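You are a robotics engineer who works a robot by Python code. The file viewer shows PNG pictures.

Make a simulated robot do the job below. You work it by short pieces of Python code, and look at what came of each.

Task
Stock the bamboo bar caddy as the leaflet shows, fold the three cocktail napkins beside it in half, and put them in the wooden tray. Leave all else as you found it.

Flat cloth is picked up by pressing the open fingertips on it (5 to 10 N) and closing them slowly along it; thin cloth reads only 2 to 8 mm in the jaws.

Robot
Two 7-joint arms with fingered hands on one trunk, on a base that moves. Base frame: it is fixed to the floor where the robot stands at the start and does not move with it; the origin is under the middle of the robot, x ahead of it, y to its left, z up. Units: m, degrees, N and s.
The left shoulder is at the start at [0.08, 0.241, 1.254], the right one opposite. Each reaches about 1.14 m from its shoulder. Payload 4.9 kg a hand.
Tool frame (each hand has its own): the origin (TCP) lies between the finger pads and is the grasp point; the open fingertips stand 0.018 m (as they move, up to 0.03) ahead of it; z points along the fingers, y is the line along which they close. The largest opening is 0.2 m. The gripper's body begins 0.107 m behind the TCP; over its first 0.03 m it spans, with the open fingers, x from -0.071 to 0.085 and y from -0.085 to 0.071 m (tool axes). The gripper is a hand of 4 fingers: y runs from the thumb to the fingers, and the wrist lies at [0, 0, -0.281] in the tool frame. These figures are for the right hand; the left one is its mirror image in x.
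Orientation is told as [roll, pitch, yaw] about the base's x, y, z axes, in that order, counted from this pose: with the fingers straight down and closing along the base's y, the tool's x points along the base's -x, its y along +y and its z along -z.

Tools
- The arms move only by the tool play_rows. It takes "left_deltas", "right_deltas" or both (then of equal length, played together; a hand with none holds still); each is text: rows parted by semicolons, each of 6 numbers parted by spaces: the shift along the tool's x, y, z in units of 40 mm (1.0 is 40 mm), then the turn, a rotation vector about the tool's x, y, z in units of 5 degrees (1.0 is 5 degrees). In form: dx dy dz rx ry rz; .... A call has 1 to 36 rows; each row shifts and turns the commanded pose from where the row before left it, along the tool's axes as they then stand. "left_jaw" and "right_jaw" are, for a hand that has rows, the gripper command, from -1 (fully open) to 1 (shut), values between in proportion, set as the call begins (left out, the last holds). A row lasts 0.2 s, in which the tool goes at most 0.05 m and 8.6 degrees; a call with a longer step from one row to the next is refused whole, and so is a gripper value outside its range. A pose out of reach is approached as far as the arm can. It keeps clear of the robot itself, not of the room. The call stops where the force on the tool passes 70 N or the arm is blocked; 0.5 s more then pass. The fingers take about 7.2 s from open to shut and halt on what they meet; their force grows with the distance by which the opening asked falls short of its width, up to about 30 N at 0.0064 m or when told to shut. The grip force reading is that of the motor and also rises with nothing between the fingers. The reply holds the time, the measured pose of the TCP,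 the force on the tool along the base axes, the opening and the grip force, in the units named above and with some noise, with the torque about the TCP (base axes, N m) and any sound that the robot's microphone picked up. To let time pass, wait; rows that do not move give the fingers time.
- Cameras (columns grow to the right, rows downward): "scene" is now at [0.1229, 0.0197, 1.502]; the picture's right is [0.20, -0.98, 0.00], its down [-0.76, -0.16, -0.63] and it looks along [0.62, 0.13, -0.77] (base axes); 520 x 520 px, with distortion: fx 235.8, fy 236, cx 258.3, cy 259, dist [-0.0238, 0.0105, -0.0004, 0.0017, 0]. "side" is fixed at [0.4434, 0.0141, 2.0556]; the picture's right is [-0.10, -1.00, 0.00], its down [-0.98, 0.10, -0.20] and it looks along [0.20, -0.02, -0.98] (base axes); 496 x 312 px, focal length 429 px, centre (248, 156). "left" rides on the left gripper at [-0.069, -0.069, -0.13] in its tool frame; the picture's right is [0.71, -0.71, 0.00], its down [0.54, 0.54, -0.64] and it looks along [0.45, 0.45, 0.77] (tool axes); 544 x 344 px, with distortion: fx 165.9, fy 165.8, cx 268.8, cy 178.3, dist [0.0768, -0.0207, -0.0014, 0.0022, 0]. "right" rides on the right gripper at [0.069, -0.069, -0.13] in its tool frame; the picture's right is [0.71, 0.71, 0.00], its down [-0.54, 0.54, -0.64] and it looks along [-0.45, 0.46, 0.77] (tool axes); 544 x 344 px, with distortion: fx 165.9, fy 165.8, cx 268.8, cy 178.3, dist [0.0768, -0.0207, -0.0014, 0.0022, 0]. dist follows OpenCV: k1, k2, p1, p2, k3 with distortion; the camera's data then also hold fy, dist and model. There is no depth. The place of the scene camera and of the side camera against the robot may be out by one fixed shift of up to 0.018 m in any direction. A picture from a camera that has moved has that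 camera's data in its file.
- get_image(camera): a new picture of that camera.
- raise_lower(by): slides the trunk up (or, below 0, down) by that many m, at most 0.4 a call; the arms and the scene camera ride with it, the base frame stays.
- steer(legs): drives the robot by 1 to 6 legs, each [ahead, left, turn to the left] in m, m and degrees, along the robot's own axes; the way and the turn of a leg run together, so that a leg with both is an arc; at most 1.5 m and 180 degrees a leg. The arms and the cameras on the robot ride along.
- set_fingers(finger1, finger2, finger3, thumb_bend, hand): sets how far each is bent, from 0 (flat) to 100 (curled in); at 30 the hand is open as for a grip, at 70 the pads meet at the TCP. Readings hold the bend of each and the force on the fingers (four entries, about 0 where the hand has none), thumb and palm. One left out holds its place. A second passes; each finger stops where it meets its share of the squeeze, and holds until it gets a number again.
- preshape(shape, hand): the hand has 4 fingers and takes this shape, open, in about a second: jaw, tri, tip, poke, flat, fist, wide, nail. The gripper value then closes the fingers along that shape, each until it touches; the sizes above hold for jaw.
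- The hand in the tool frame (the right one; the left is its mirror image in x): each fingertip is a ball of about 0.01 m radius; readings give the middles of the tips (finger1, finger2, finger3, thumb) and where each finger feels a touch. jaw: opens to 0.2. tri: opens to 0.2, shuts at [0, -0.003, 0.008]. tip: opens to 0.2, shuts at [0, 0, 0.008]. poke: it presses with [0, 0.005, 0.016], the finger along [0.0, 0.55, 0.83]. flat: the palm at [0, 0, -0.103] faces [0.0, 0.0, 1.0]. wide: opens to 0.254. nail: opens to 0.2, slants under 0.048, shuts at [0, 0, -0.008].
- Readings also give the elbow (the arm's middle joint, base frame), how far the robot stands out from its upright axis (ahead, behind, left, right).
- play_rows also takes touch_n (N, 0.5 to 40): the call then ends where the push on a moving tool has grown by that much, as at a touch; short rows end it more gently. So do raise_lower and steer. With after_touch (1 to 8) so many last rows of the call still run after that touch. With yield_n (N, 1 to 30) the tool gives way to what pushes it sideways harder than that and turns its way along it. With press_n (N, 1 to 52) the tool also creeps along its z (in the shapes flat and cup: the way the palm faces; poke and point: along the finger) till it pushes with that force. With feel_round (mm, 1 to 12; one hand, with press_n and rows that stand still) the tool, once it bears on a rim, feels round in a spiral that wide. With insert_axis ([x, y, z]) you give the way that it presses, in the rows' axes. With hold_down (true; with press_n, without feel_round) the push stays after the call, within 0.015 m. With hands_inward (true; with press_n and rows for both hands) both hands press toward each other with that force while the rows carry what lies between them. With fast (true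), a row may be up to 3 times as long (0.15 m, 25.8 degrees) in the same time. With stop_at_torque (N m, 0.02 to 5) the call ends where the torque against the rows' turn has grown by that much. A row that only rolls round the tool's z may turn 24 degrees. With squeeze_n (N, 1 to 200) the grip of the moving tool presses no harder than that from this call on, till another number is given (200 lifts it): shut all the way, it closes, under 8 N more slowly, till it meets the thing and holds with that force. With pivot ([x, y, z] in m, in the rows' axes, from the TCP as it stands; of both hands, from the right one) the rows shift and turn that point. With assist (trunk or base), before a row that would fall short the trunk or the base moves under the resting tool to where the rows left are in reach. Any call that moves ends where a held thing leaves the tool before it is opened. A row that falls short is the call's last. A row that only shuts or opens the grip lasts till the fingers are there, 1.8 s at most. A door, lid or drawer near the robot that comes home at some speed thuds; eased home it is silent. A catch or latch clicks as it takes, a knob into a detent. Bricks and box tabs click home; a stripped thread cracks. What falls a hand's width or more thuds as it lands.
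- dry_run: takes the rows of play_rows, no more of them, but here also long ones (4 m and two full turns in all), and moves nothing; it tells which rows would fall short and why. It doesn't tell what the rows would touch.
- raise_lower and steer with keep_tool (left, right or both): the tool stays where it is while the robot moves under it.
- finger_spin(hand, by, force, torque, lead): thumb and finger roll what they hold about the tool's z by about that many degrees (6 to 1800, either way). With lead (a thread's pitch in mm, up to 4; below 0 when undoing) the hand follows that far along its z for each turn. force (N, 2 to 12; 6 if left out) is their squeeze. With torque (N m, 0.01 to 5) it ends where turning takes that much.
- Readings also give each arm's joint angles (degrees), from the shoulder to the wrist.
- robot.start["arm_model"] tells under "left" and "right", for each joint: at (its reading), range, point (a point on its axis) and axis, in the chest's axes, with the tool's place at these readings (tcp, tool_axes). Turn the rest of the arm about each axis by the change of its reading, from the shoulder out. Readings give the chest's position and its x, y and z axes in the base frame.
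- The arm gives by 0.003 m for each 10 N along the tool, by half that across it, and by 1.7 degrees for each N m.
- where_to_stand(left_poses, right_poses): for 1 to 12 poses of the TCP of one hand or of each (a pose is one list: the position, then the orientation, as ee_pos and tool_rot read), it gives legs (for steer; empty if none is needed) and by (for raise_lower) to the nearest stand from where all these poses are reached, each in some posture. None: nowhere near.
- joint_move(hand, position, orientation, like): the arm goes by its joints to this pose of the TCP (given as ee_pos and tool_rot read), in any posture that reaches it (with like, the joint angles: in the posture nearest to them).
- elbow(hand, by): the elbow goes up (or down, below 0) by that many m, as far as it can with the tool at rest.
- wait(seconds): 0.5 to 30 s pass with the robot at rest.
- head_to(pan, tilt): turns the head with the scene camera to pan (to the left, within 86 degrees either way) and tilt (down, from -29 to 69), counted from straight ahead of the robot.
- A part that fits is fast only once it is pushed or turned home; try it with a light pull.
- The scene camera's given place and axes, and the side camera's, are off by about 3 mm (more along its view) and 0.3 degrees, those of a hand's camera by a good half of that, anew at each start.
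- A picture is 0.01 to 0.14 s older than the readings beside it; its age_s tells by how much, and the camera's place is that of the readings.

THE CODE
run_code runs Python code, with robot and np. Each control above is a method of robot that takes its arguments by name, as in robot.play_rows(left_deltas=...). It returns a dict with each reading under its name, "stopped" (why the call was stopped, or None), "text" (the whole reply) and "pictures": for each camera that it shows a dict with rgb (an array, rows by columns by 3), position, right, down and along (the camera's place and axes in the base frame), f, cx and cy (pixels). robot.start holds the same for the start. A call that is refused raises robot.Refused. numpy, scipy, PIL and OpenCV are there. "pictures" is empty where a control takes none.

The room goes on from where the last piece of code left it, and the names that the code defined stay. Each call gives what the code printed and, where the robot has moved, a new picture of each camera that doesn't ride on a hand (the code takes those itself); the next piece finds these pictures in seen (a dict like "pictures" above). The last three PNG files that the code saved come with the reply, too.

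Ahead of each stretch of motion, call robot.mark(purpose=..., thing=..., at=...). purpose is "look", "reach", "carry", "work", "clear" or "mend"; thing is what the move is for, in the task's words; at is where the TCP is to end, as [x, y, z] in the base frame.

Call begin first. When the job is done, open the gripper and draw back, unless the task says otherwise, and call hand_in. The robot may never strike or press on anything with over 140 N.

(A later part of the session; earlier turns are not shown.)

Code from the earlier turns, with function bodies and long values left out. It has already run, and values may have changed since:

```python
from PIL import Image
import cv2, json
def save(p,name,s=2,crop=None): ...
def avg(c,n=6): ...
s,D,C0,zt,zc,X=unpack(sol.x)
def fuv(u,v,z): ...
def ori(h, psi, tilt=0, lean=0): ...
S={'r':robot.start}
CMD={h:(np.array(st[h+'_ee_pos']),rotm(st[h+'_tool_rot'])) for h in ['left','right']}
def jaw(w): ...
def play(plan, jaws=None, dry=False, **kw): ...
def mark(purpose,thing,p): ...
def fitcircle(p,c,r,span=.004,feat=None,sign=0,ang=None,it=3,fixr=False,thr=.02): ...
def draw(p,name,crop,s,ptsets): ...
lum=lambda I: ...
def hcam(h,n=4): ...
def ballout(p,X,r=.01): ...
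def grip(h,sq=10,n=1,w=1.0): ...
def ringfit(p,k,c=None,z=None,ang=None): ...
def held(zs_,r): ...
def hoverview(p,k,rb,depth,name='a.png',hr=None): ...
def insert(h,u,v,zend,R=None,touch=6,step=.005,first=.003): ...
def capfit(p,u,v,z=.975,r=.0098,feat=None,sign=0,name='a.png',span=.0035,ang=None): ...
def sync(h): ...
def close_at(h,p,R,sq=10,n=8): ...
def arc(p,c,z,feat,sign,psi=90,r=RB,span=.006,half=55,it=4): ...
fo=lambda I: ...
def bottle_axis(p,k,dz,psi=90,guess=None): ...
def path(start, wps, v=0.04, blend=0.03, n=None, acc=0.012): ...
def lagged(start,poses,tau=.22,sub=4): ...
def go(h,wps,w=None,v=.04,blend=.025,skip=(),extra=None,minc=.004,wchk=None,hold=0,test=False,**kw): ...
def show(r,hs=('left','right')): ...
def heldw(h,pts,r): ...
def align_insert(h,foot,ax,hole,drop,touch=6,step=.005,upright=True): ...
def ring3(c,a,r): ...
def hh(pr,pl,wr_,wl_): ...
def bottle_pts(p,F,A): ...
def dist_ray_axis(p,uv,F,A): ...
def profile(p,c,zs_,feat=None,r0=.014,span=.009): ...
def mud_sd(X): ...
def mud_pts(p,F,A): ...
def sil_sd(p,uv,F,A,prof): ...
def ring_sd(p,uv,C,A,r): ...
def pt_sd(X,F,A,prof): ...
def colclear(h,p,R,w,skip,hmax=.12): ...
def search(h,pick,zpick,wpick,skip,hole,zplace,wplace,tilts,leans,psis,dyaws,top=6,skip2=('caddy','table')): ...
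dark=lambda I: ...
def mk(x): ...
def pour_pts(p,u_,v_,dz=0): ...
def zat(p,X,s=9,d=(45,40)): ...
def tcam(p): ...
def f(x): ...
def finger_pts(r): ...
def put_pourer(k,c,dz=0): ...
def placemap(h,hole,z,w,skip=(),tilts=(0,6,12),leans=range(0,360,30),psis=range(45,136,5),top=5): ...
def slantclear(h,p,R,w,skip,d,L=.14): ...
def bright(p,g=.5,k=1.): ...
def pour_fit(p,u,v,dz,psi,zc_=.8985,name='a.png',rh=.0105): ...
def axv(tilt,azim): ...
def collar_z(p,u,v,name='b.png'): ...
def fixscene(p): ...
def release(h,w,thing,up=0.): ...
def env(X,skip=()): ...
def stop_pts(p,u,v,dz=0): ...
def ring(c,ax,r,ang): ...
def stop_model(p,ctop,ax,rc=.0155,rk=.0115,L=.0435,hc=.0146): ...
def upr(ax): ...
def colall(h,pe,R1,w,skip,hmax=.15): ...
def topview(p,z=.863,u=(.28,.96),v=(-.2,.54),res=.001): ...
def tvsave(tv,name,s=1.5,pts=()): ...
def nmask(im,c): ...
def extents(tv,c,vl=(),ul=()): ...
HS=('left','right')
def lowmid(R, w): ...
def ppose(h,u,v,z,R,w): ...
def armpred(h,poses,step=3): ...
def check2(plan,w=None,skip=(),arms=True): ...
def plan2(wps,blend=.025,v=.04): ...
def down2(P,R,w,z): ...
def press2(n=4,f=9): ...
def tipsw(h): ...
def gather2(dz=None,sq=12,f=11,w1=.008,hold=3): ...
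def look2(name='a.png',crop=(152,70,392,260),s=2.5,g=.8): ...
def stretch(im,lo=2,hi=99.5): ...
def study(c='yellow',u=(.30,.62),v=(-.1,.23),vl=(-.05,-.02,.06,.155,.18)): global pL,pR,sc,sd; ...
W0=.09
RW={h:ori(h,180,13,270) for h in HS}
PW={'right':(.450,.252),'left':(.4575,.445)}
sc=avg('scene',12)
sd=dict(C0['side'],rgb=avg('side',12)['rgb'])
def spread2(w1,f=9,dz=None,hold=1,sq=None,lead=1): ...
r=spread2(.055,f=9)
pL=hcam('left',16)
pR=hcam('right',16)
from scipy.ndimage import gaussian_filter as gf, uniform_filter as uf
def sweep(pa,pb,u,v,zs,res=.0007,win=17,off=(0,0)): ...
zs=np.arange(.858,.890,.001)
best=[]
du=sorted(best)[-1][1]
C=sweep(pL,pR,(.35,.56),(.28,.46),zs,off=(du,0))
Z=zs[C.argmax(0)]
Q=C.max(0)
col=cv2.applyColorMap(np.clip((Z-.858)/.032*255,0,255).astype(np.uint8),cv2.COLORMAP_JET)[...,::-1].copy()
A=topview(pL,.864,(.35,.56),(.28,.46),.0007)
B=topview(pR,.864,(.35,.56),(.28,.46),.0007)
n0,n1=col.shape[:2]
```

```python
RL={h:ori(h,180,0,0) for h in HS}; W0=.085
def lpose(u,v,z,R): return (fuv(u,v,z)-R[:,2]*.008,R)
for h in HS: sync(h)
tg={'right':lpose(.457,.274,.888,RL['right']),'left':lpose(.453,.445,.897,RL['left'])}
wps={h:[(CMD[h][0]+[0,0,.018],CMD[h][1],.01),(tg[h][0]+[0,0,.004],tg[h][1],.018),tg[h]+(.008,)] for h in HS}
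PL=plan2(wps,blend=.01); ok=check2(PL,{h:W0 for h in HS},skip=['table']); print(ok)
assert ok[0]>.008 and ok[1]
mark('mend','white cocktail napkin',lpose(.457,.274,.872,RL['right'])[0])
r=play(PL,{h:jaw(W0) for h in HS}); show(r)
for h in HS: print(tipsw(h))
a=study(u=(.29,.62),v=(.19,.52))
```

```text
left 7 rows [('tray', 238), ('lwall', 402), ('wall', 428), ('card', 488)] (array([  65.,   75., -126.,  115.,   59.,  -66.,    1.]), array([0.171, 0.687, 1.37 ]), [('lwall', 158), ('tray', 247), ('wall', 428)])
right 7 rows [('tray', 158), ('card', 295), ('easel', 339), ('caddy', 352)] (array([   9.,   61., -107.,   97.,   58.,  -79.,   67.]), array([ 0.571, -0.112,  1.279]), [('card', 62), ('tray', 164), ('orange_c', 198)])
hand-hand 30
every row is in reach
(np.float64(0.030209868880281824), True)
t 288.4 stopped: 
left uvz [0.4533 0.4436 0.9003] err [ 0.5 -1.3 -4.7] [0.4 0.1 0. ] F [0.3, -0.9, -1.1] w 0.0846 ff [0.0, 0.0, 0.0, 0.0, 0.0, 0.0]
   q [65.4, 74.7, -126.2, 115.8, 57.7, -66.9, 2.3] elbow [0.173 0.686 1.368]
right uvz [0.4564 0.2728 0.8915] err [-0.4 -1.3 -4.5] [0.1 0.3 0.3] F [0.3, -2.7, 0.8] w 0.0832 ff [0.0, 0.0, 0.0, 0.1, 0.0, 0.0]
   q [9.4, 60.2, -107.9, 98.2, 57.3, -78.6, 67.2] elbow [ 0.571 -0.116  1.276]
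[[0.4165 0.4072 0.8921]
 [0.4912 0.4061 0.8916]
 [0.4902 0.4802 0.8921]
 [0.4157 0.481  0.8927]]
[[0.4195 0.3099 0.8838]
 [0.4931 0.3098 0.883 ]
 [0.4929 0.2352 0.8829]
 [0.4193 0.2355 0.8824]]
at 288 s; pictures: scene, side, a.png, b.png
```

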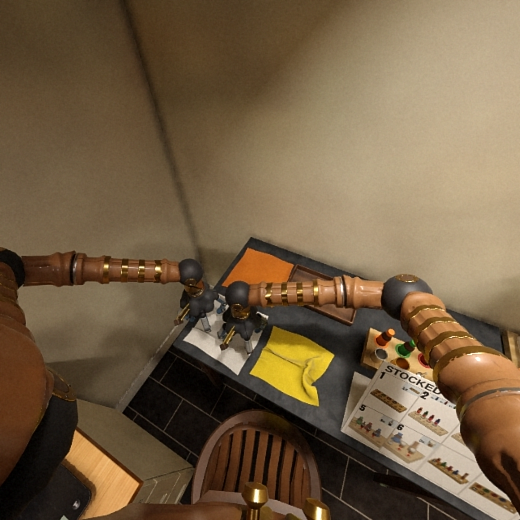

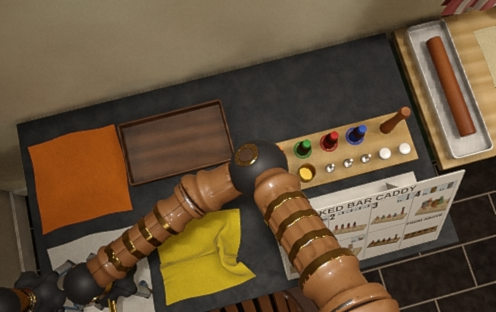

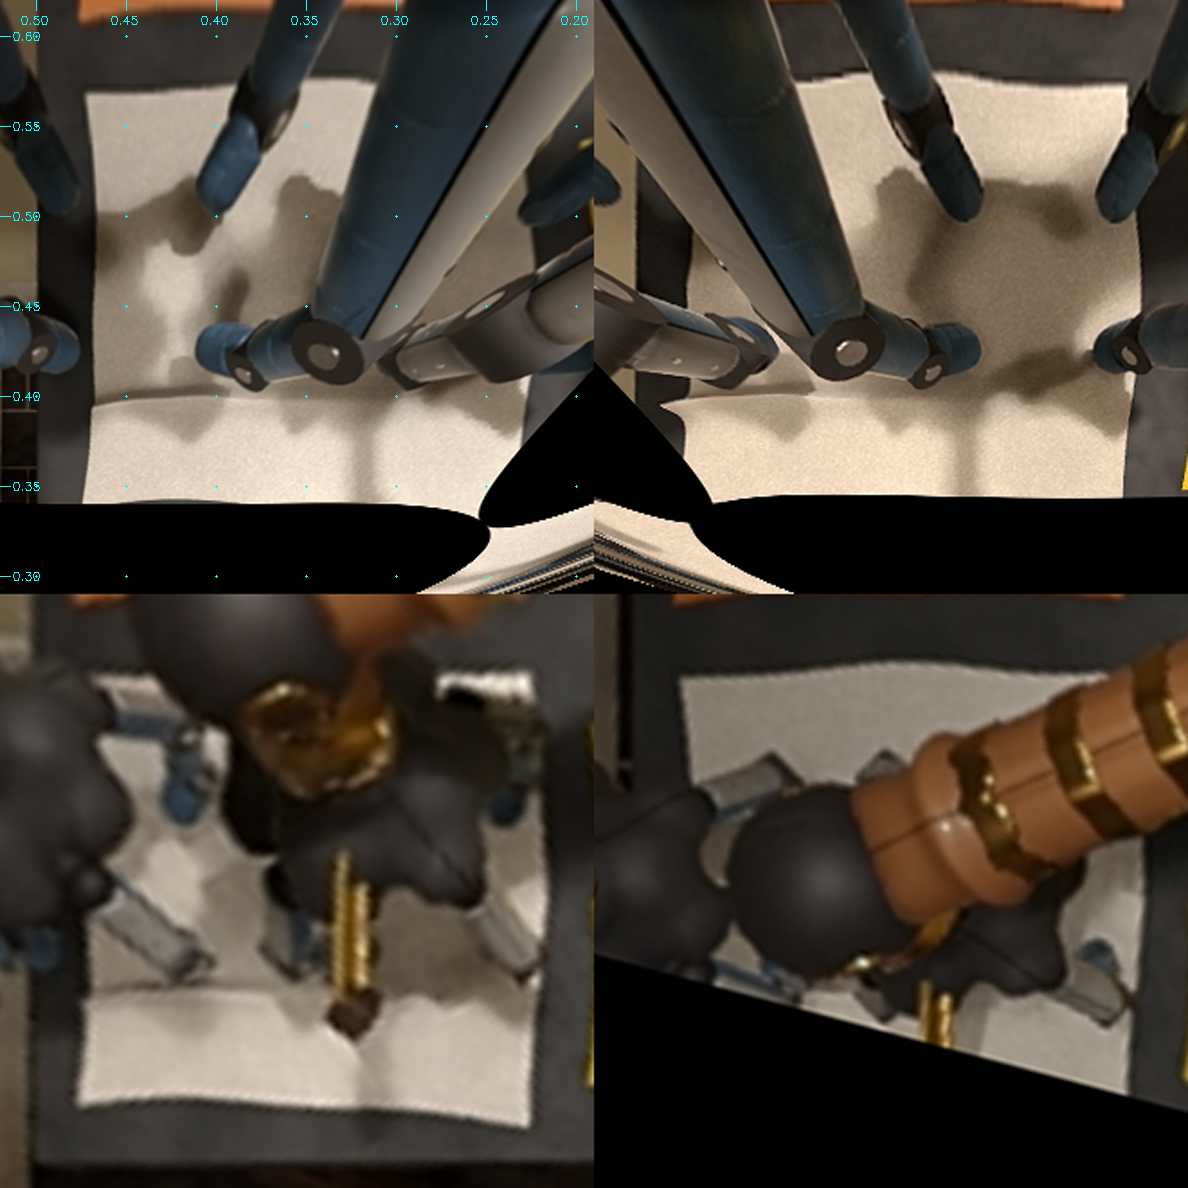

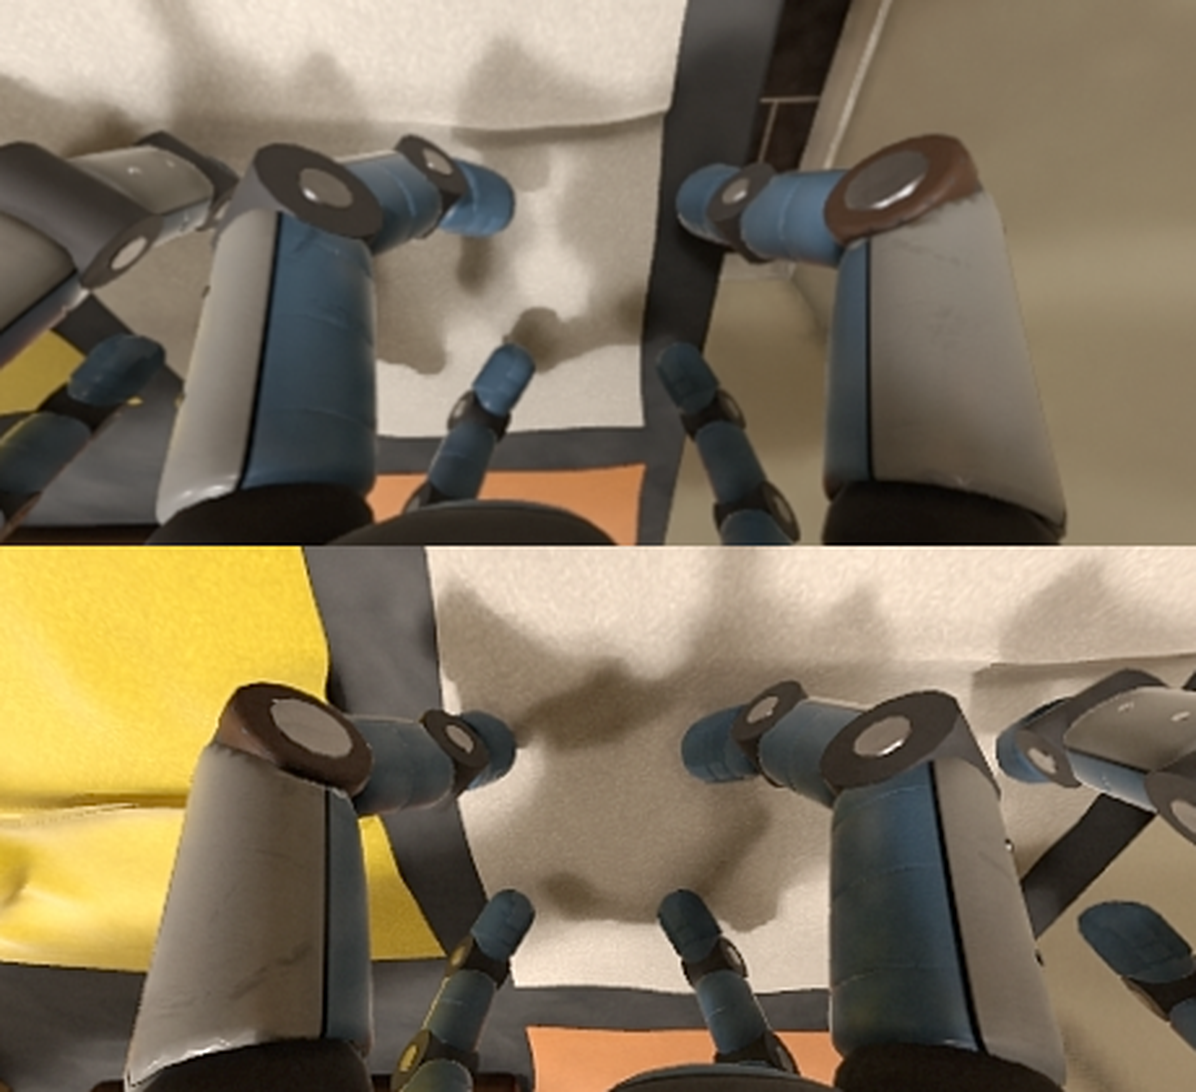

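```python
h='right'; sync(h); g=lpose(.450,.274,.8745,RL[h])
r=play({h:path(CMD[h],[g+(.008,)])}); sync(h); r=play({h:[CMD[h]]*4},press_n=9); show(r,[h]); print(tipsw(h))
sync(h); t0=r['time_s']; r=play({h:[CMD[h]]*14},{h:jaw(.024)},press_n=9,squeeze_n=7); show(r,[h]); print(tipsw(h),r['right_grasp_force'])
a=study(u=(.29,.62),v=(.19,.52))
Image.fromarray(np.hstack([bright(pL,.7)['rgb'][100:220,60:200],bright(pR,.6)['rgb'][100:220,205:345]])).resize((1400,600),Image.BICUBIC).save('c.png')
```

```text
t 290.5 stopped: 
right uvz [0.4497 0.274  0.8804] err [0. 0. 0.] [0. 0. 0.] F [-0.2, -0.8, 9.0] w 0.086 ff [1.2, 0.0, 0.0, 0.1, 0.0, 0.0]
   q [8.7, 59.3, -108.4, 97.3, 56.0, -78.2, 67.4] elbow [ 0.566 -0.112  1.27 ]
[[0.4126 0.3115 0.8717]
 [0.4862 0.3112 0.8721]
 [0.4865 0.2366 0.8722]
 [0.4126 0.2367 0.872 ]]
t 295.0 stopped: 
right uvz [0.4491 0.2735 0.8789] err [0. 0. 0.] [0. 0. 0.] F [0.1, -3.0, 10.6] w 0.0238 ff [0.1, 0.1, 0.0, 0.0, 0.0, 0.0]
   q [8.8, 59.0, -108.4, 97.2, 56.1, -78.1, 67.1] elbow [ 0.565 -0.113  1.268]
[[0.4389 0.2845 0.8735]
 [0.4577 0.2806 0.8731]
 [0.4771 0.2452 0.8728]
 [0.4404 0.2646 0.8727]] 1.9
at 295 s; pictures: scene, side, a.png, b.png, c.png
```

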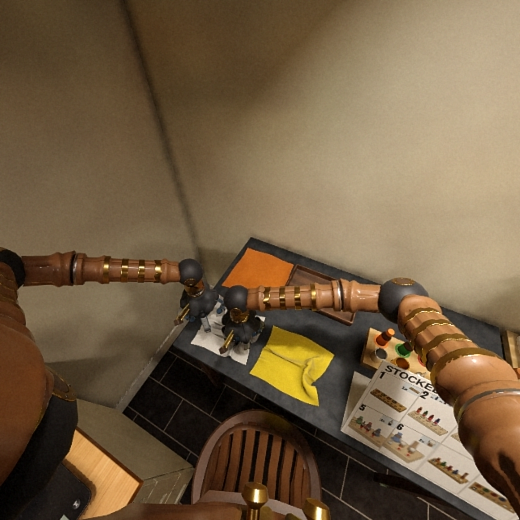

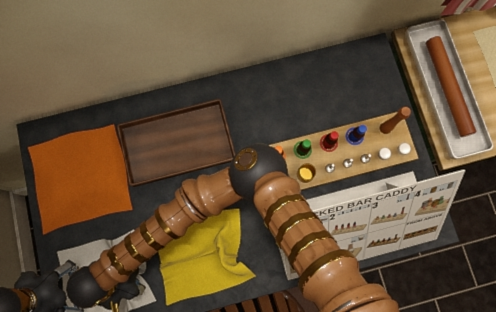

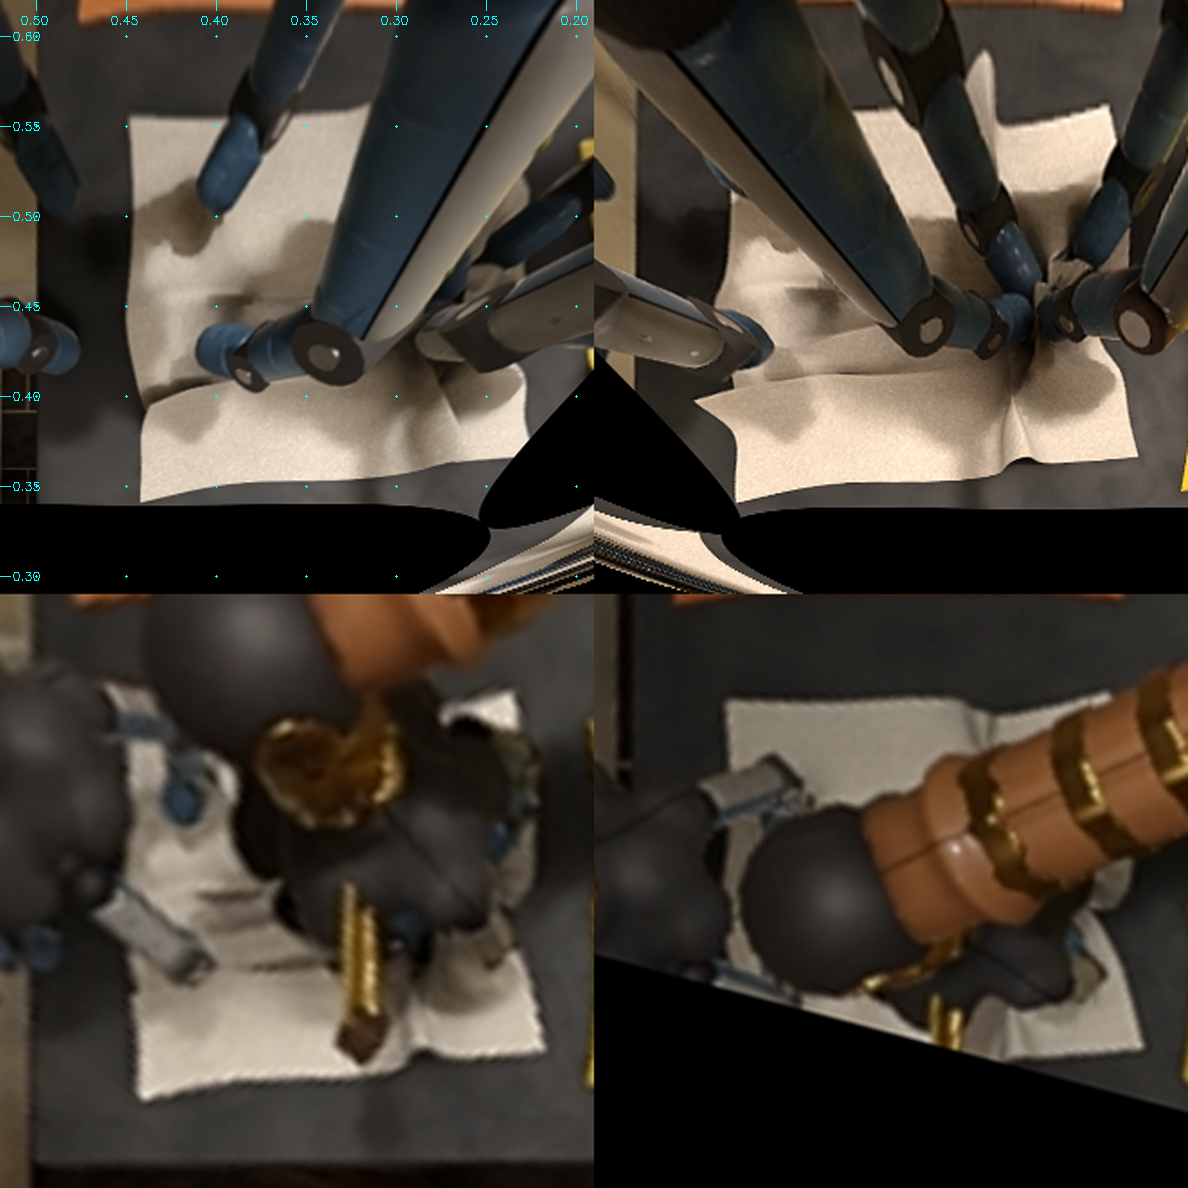

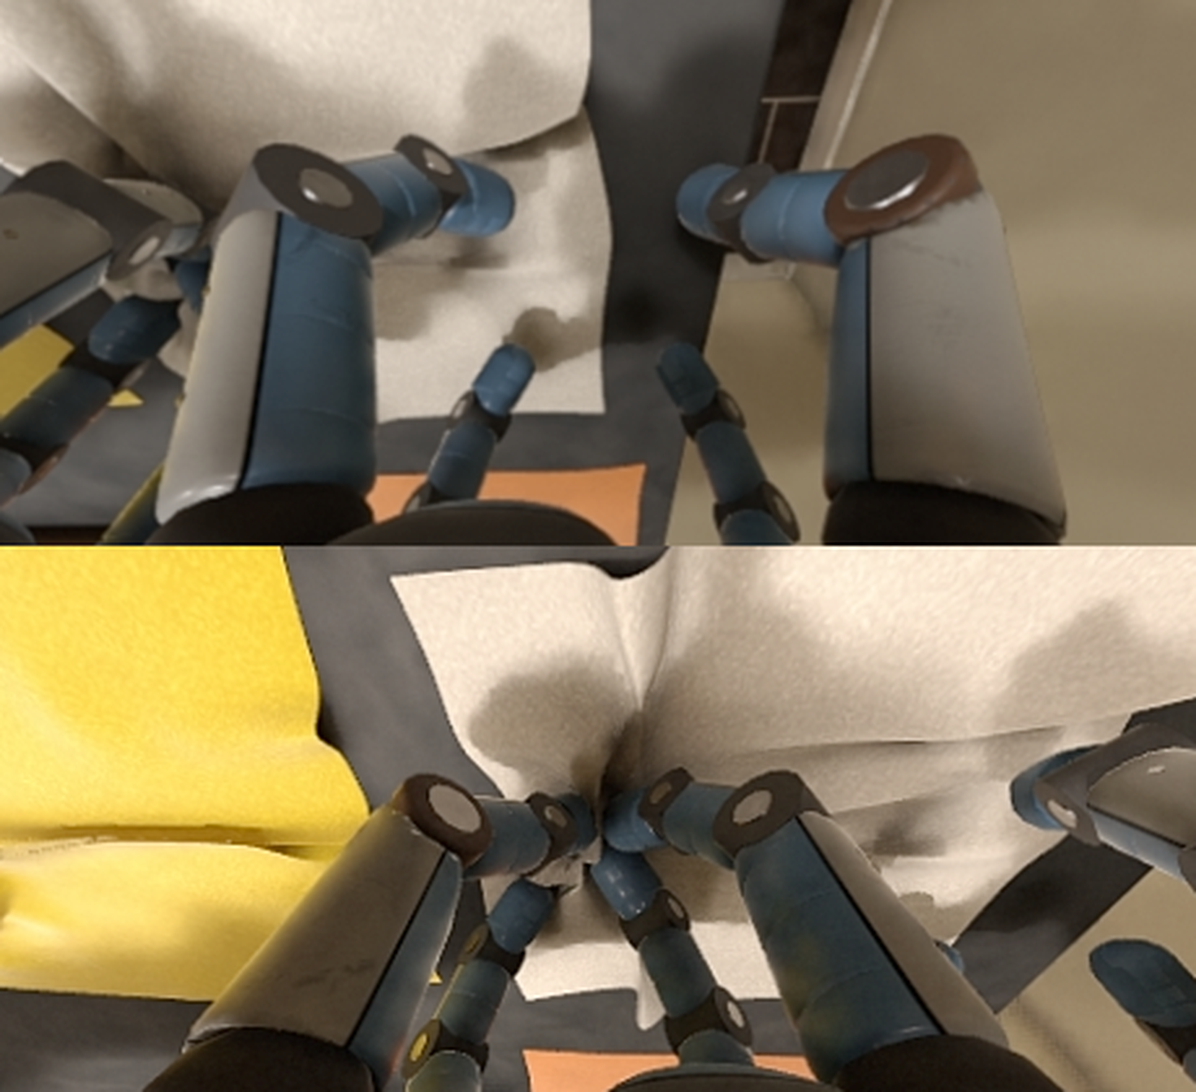

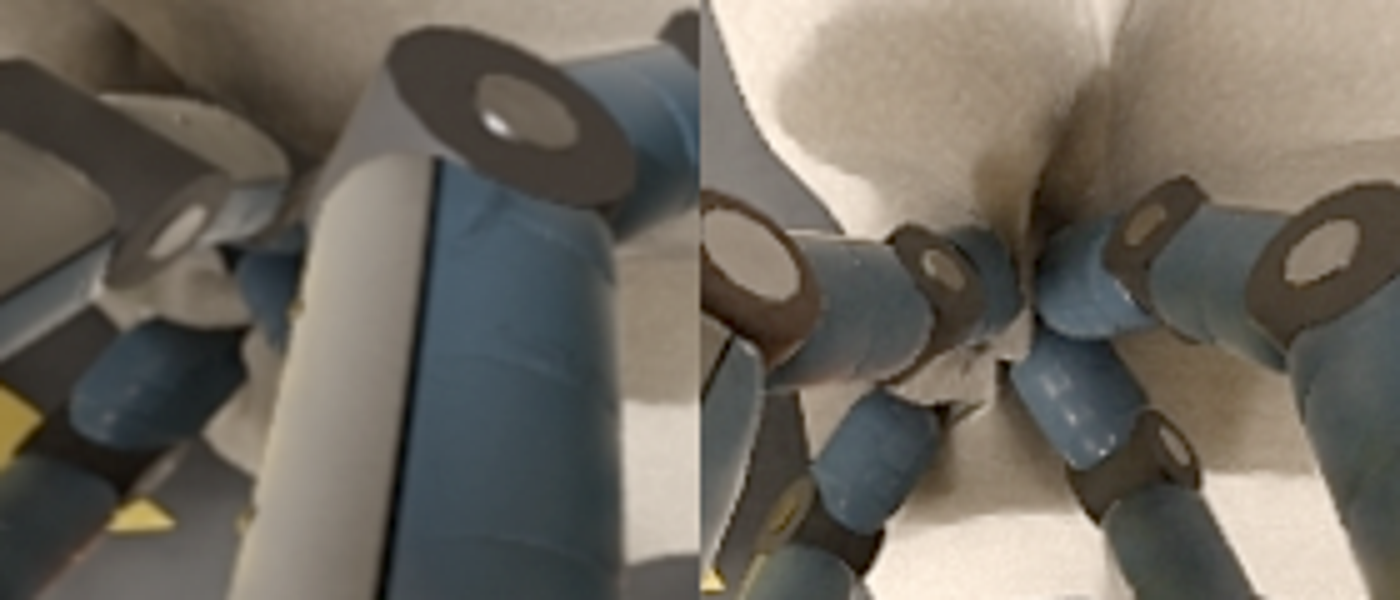

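```python
h='right'; sync(h); t0=S['r']['time_s']
r=play({h:[CMD[h]]*6},{h:1.},press_n=8,squeeze_n=7); show(r,[h]); print(tipsw(h),r['right_grasp_force'],r['right_fingertips'],r['right_bend'])
a=study(u=(.29,.62),v=(.19,.52))
Image.fromarray(np.hstack([bright(pL,.7)['rgb'][100:220,60:200],bright(pR,.6)['rgb'][100:220,205:345]])).resize((1400,600),Image.BICUBIC).save('c.png')
```

```text
t 296.6 stopped: 
right uvz [0.4487 0.2735 0.8793] err [0. 0. 0.] [0. 0. 0.] F [-0.1, -3.2, 8.9] w 0.0198 ff [0.0, 0.0, 0.0, 0.1, 0.0, 0.0]
   q [8.8, 59.0, -108.3, 97.2, 56.2, -78.2, 67.1] elbow [ 0.565 -0.112  1.268]
[[0.4382 0.2838 0.8716]
 [0.4556 0.2801 0.8731]
 [0.4731 0.2488 0.874 ]
 [0.4406 0.2654 0.8723]] 6.8 [[0.0147, -0.0002, 0.0077], [-0.0002, 0.0095, 0.0062], [-0.0347, -0.0003, 0.0052], [0.0, -0.0115, 0.007]] [68.0, 71.0, 61.0, 68.0]
at 297 s; pictures: scene, side, a.png, b.png, c.png
```

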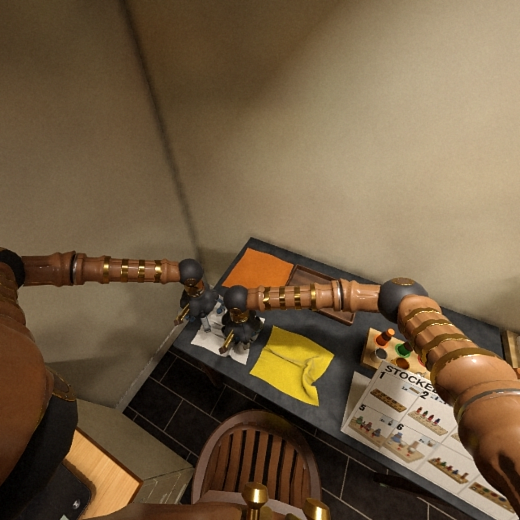

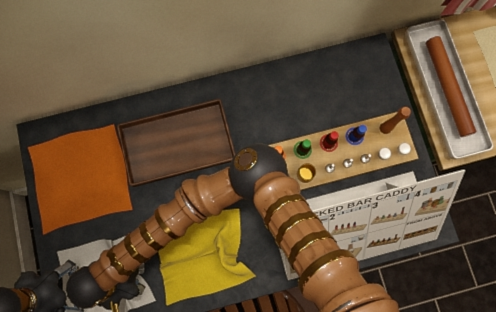

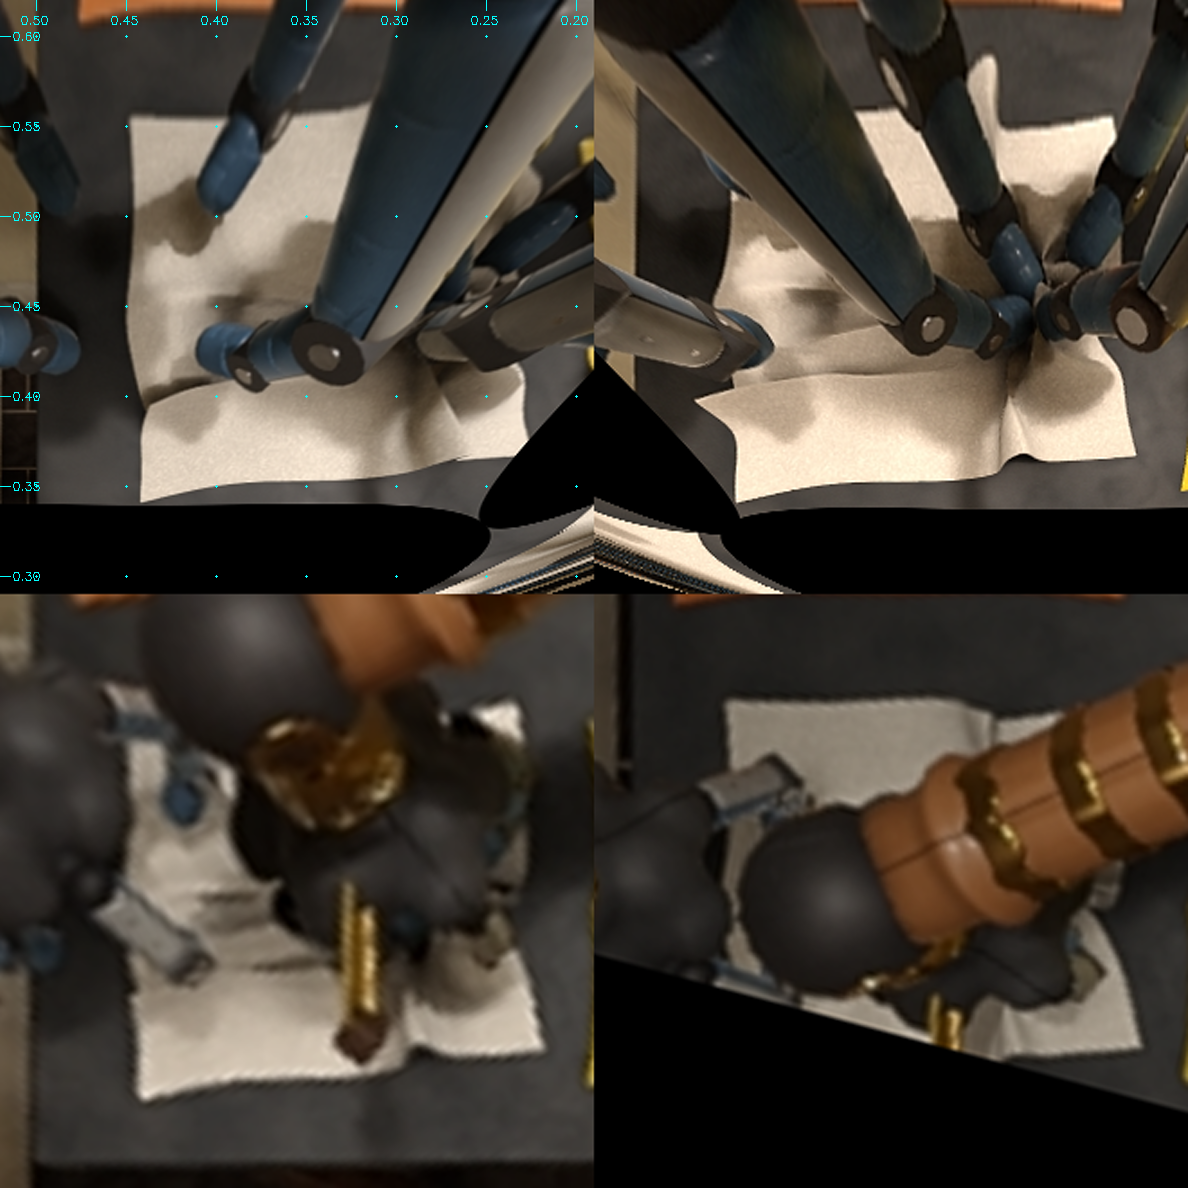

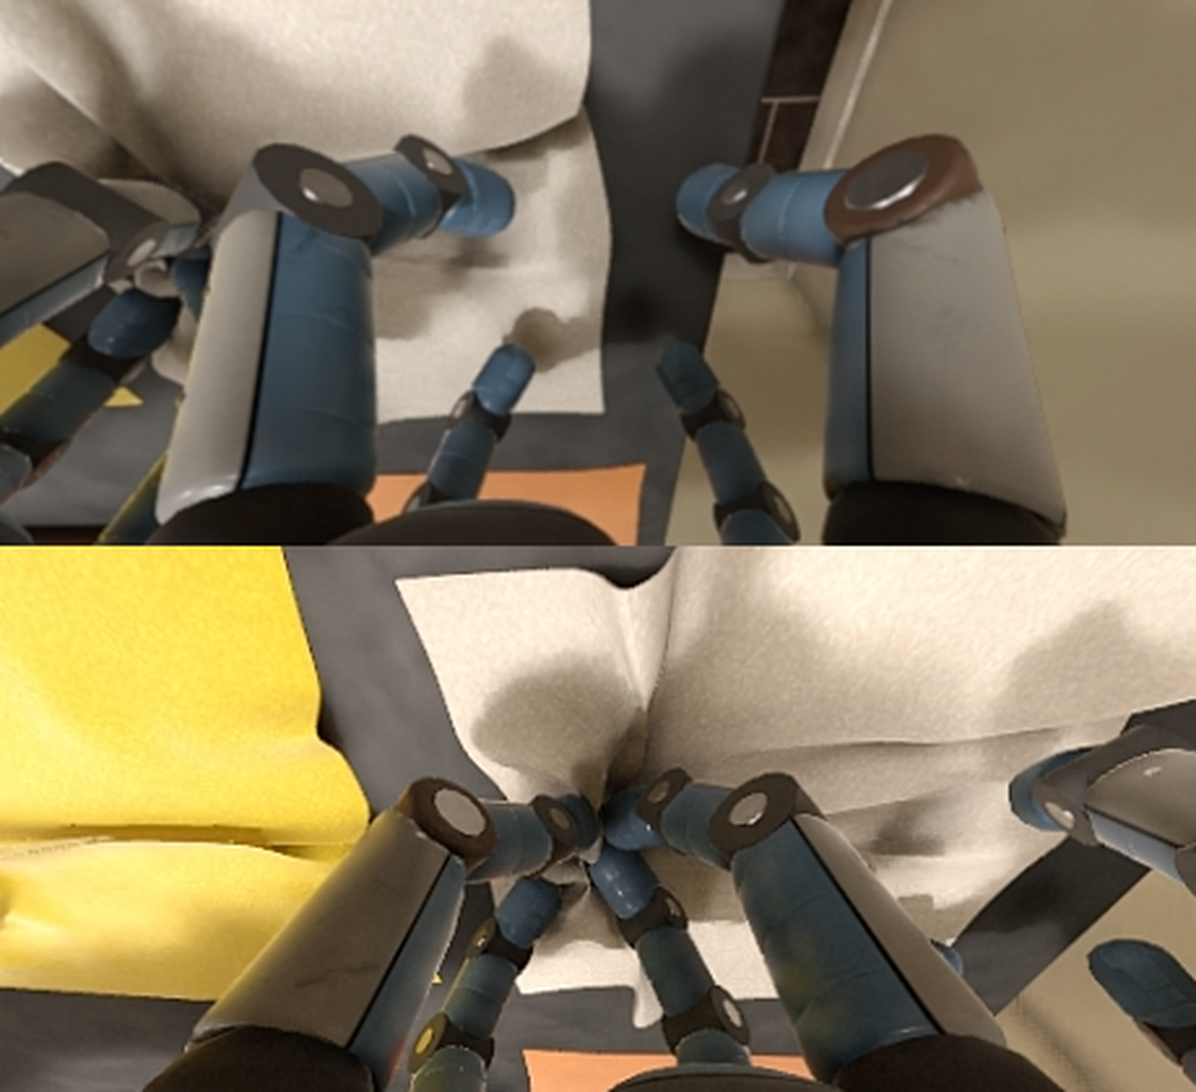

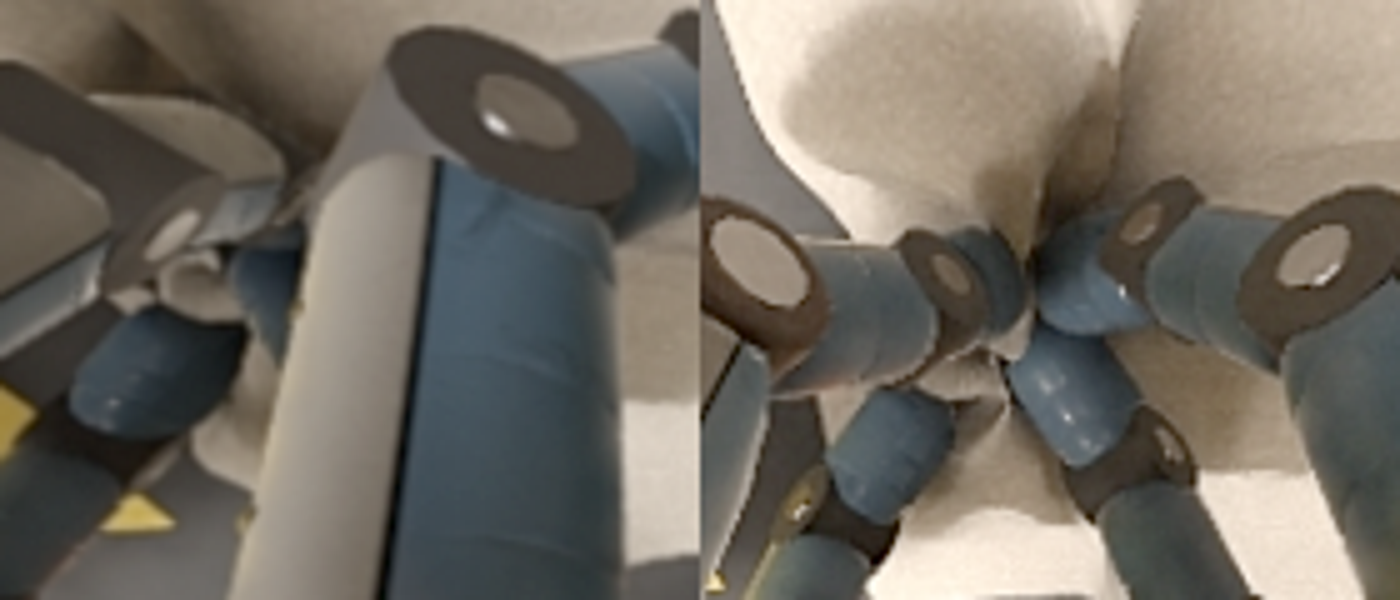

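```python
for h in HS: sync(h)
W1=.068
tg={'right':lpose(.447,.276,.893,RW['right']),'left':lpose(.437,.449,.884,RL['left'])}
wps={'right':[(CMD['right'][0]+[0,0,.010],CMD['right'][1],.005),tg['right']+(.012,)],'left':[tg['left']+(.006,)]}
PL=plan2(wps,blend=.006); ok=check2(PL,{'left':W1},skip=['table']); print(ok)
assert ok[0]>.008 and ok[1]
mark('reach','white cocktail napkin',lpose(.437,.449,.873,RL['left'])[0])
r=play(PL,{'left':jaw(W1)}); show(r)
for h in HS: print(tipsw(h),r[h+'_grasp_force'])
a=study(u=(.29,.62),v=(.19,.52))
```

```text
right 9 rows [('tray', 174), ('card', 292), ('easel', 341), ('caddy', 354)] (array([  19.,   58., -111.,  106.,   48.,  -70.,   68.]), array([ 0.567, -0.177,  1.259]), [('card', 61), ('tray', 169), ('orange_c', 198)])
left 9 rows [('tray', 236), ('lwall', 410), ('wall', 433), ('card', 507)] (array([  67.,   74., -128.,  116.,   57.,  -65.,    1.]), array([0.159, 0.689, 1.365]), [('lwall', 156), ('tray', 246), ('wall', 435)])
hand-hand 30
every row is in reach
(np.float64(0.02998714405658286), True)
t 298.6 stopped: 
left uvz [0.4374 0.449  0.8921] err [0.3 0.1 0.1] [0.3 0.1 0.1] F [0.2, -1.3, 1.3] w 0.0678 ff [0.0, 0.1, 0.0, 0.0, 0.0, 0.0]
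   q [67.3, 74.7, -127.9, 116.6, 56.3, -66.0, 1.9] elbow [0.158 0.688 1.366]
right uvz [0.4472 0.2747 0.8989] err [ 0.1  0.5 -1.9] [-0.  -0.3 -0.2] F [0.5, -2.7, -0.2] w 0.0184 ff [0.0, 0.1, 0.1, 0.0, 0.0, 0.0]
   q [18.6, 57.9, -111.6, 107.1, 47.0, -70.1, 68.8] elbow [ 0.568 -0.177  1.258]
[[0.4072 0.4182 0.8838]
 [0.4687 0.4175 0.8844]
 [0.4681 0.481  0.884 ]
 [0.4061 0.48   0.8843]] 0.1
[[0.4367 0.2864 0.8936]
 [0.4541 0.2825 0.8943]
 [0.4708 0.253  0.89  ]
 [0.4391 0.2683 0.8902]] 6.7
at 300 s; pictures: scene, side, a.png, b.png
```

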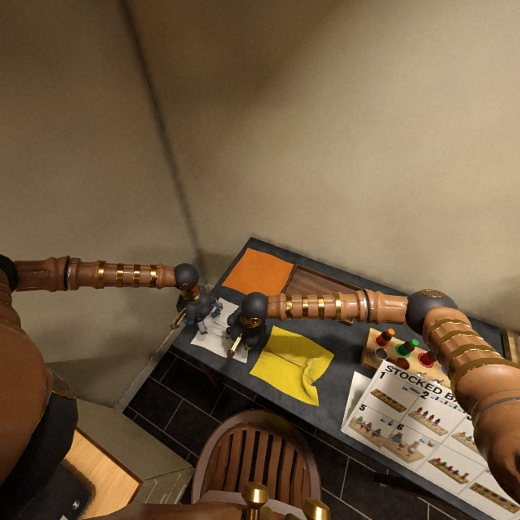

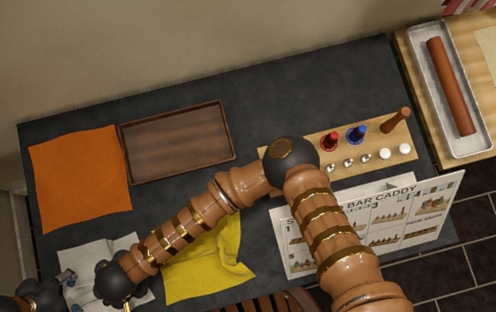

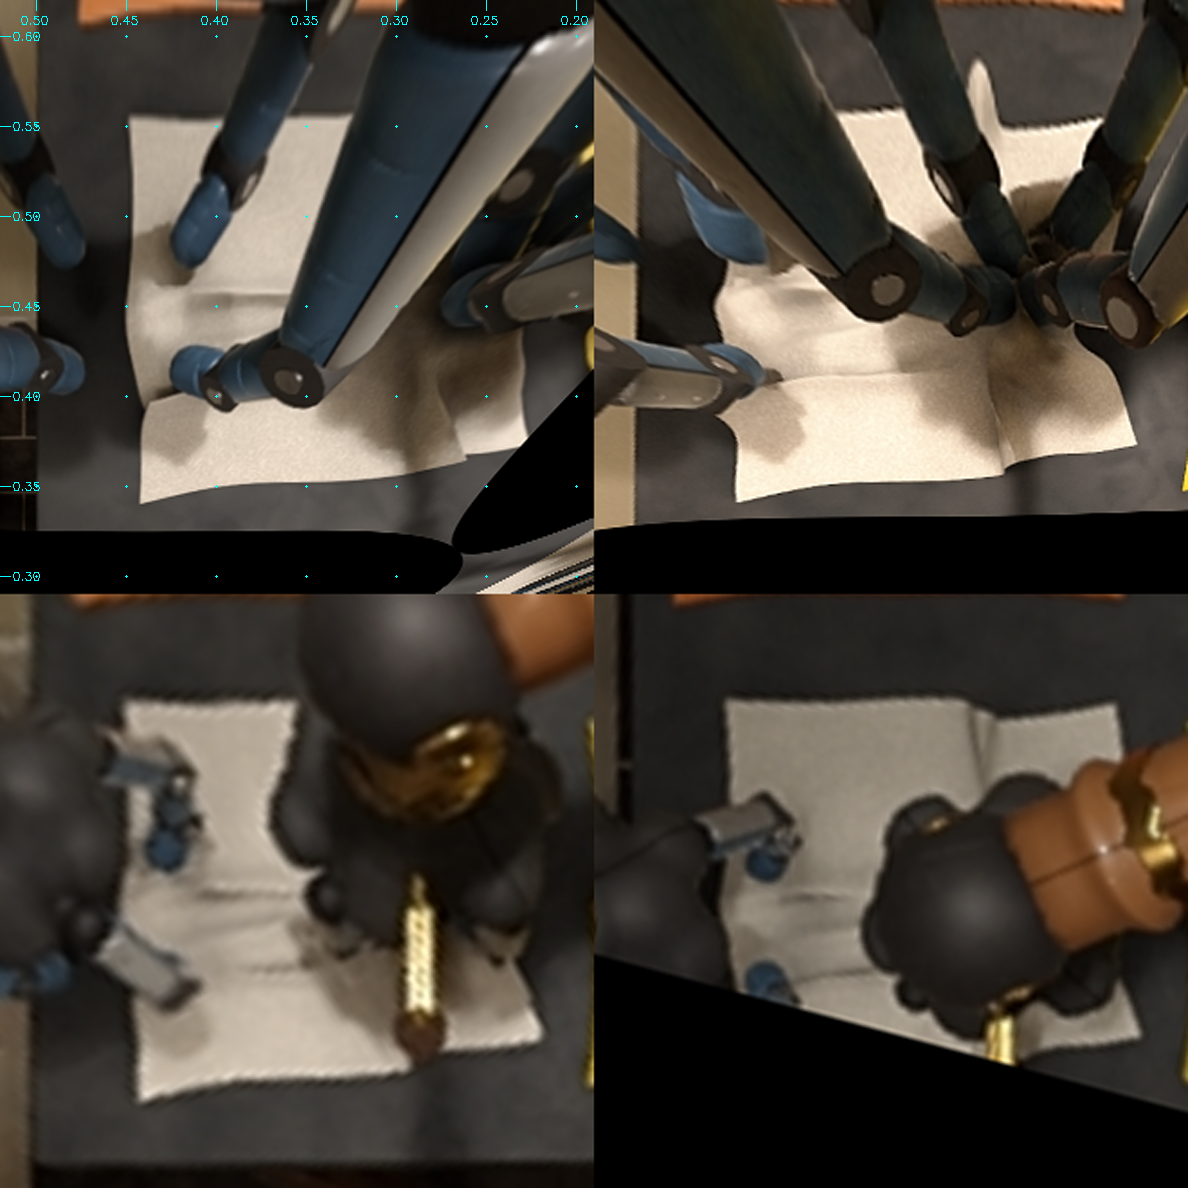

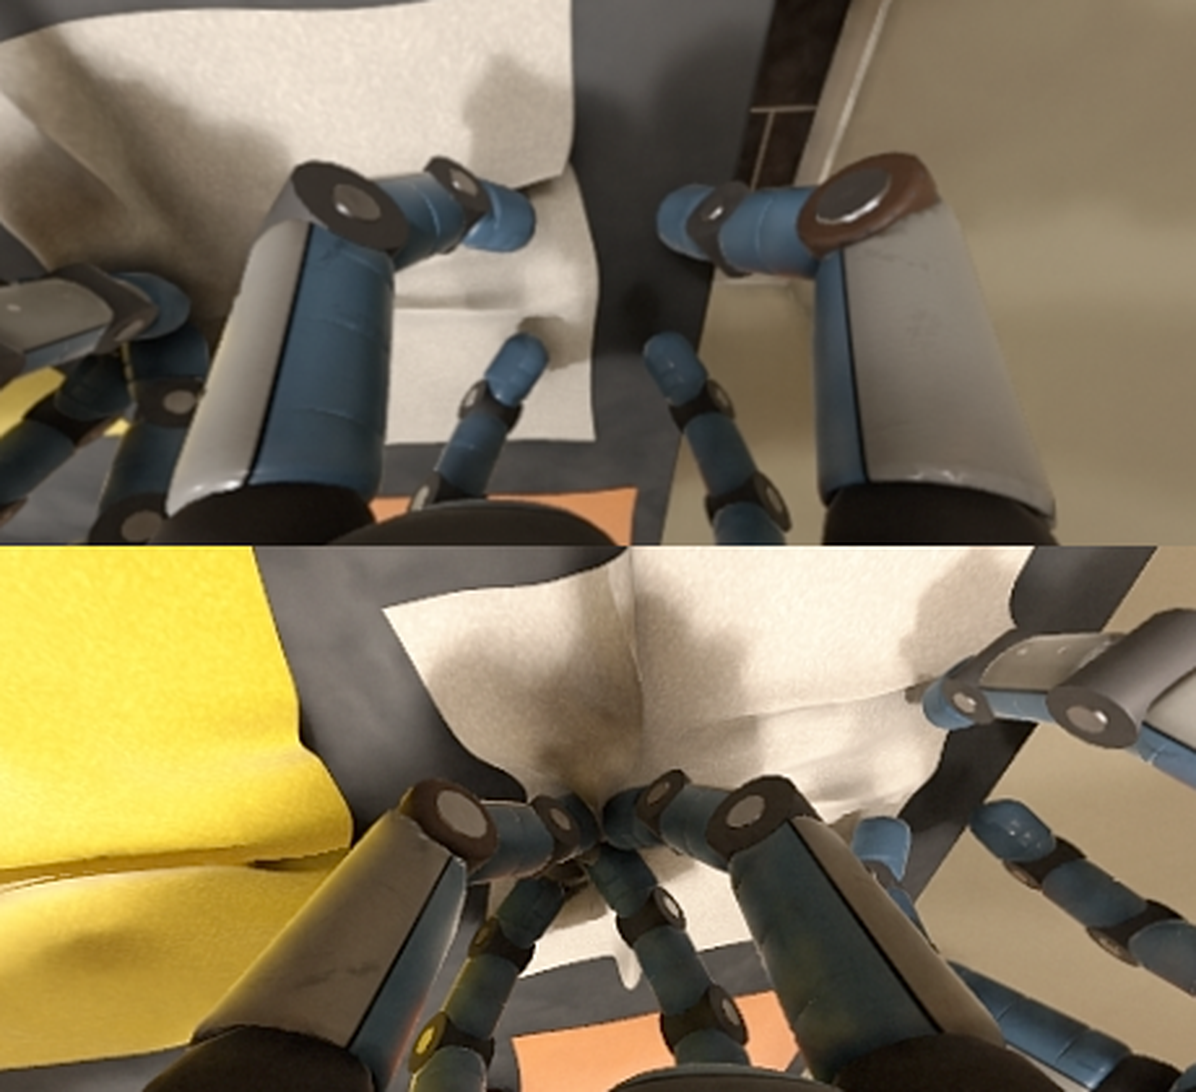

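```python
h='left'; sync(h); g=lpose(.4385,.449,.8735,RL[h])
r=play({h:path(CMD[h],[g+(.006,)])}); show(r,[h]); sync(h); r=play({h:[CMD[h]]*3},press_n=5); show(r,[h]); print(tipsw(h))
sync(h); p,R=CMD[h]; mark('work','white cocktail napkin',p+fuv(0,-.0155,0))
r=play({h:[(p+fuv(0,-min(.0155,.0017*(i+1)),0),R) for i in range(11)]},{h:jaw(.024)},press_n=6,squeeze_n=7); show(r,[h]); print(tipsw(h),r[h+'_grasp_force'])
a=study(u=(.29,.62),v=(.19,.52))
Image.fromarray(np.hstack([bright(pL,.7)['rgb'][100:220,205:345],bright(pR,.6)['rgb'][80:200,350:490]])).resize((1400,600),Image.BICUBIC).save('c.png')
```

```text
t 301.0 stopped: 
left uvz [0.4383 0.4497 0.8815] err [-0.3  0.6 -0. ] [-0.1 -0.3  0.1] F [-2.0, 0.6, 0.5] w 0.0678 ff [0.0, 0.0, 0.0, 0.1, 0.0, 0.0]
   q [67.4, 73.8, -128.4, 115.2, 56.1, -65.0, 1.0] elbow [0.157 0.687 1.359]
t 301.8 stopped: 
left uvz [0.4379 0.4488 0.8792] err [0. 0. 0.] [0. 0. 0.] F [-1.4, 1.4, 6.6] w 0.0682 ff [0.1, 0.0, 0.0, 0.1, 3.4, 0.0]
   q [67.3, 73.6, -128.5, 115.0, 55.9, -65.0, 1.1] elbow [0.158 0.685 1.357]
[[0.4071 0.4178 0.8713]
 [0.4694 0.4173 0.8717]
 [0.4687 0.4808 0.8708]
 [0.4066 0.4797 0.8712]]
t 304.6 stopped: 
left uvz [0.4389 0.4336 0.8772] err [0. 0. 0.] [0. 0. 0.] F [-1.1, 0.3, 4.1] w 0.0228 ff [0.0, 0.0, 0.0, 0.1, 2.0, 0.1]
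   q [66.5, 72.4, -128.5, 115.7, 54.3, -66.0, 3.5] elbow [0.163 0.682 1.349]
[[0.4194 0.4158 0.8708]
 [0.4487 0.424  0.8712]
 [0.45   0.4443 0.872 ]
 [0.4282 0.4443 0.8707]] 1.8
at 307 s; pictures: scene, side, a.png, b.png, c.png
```

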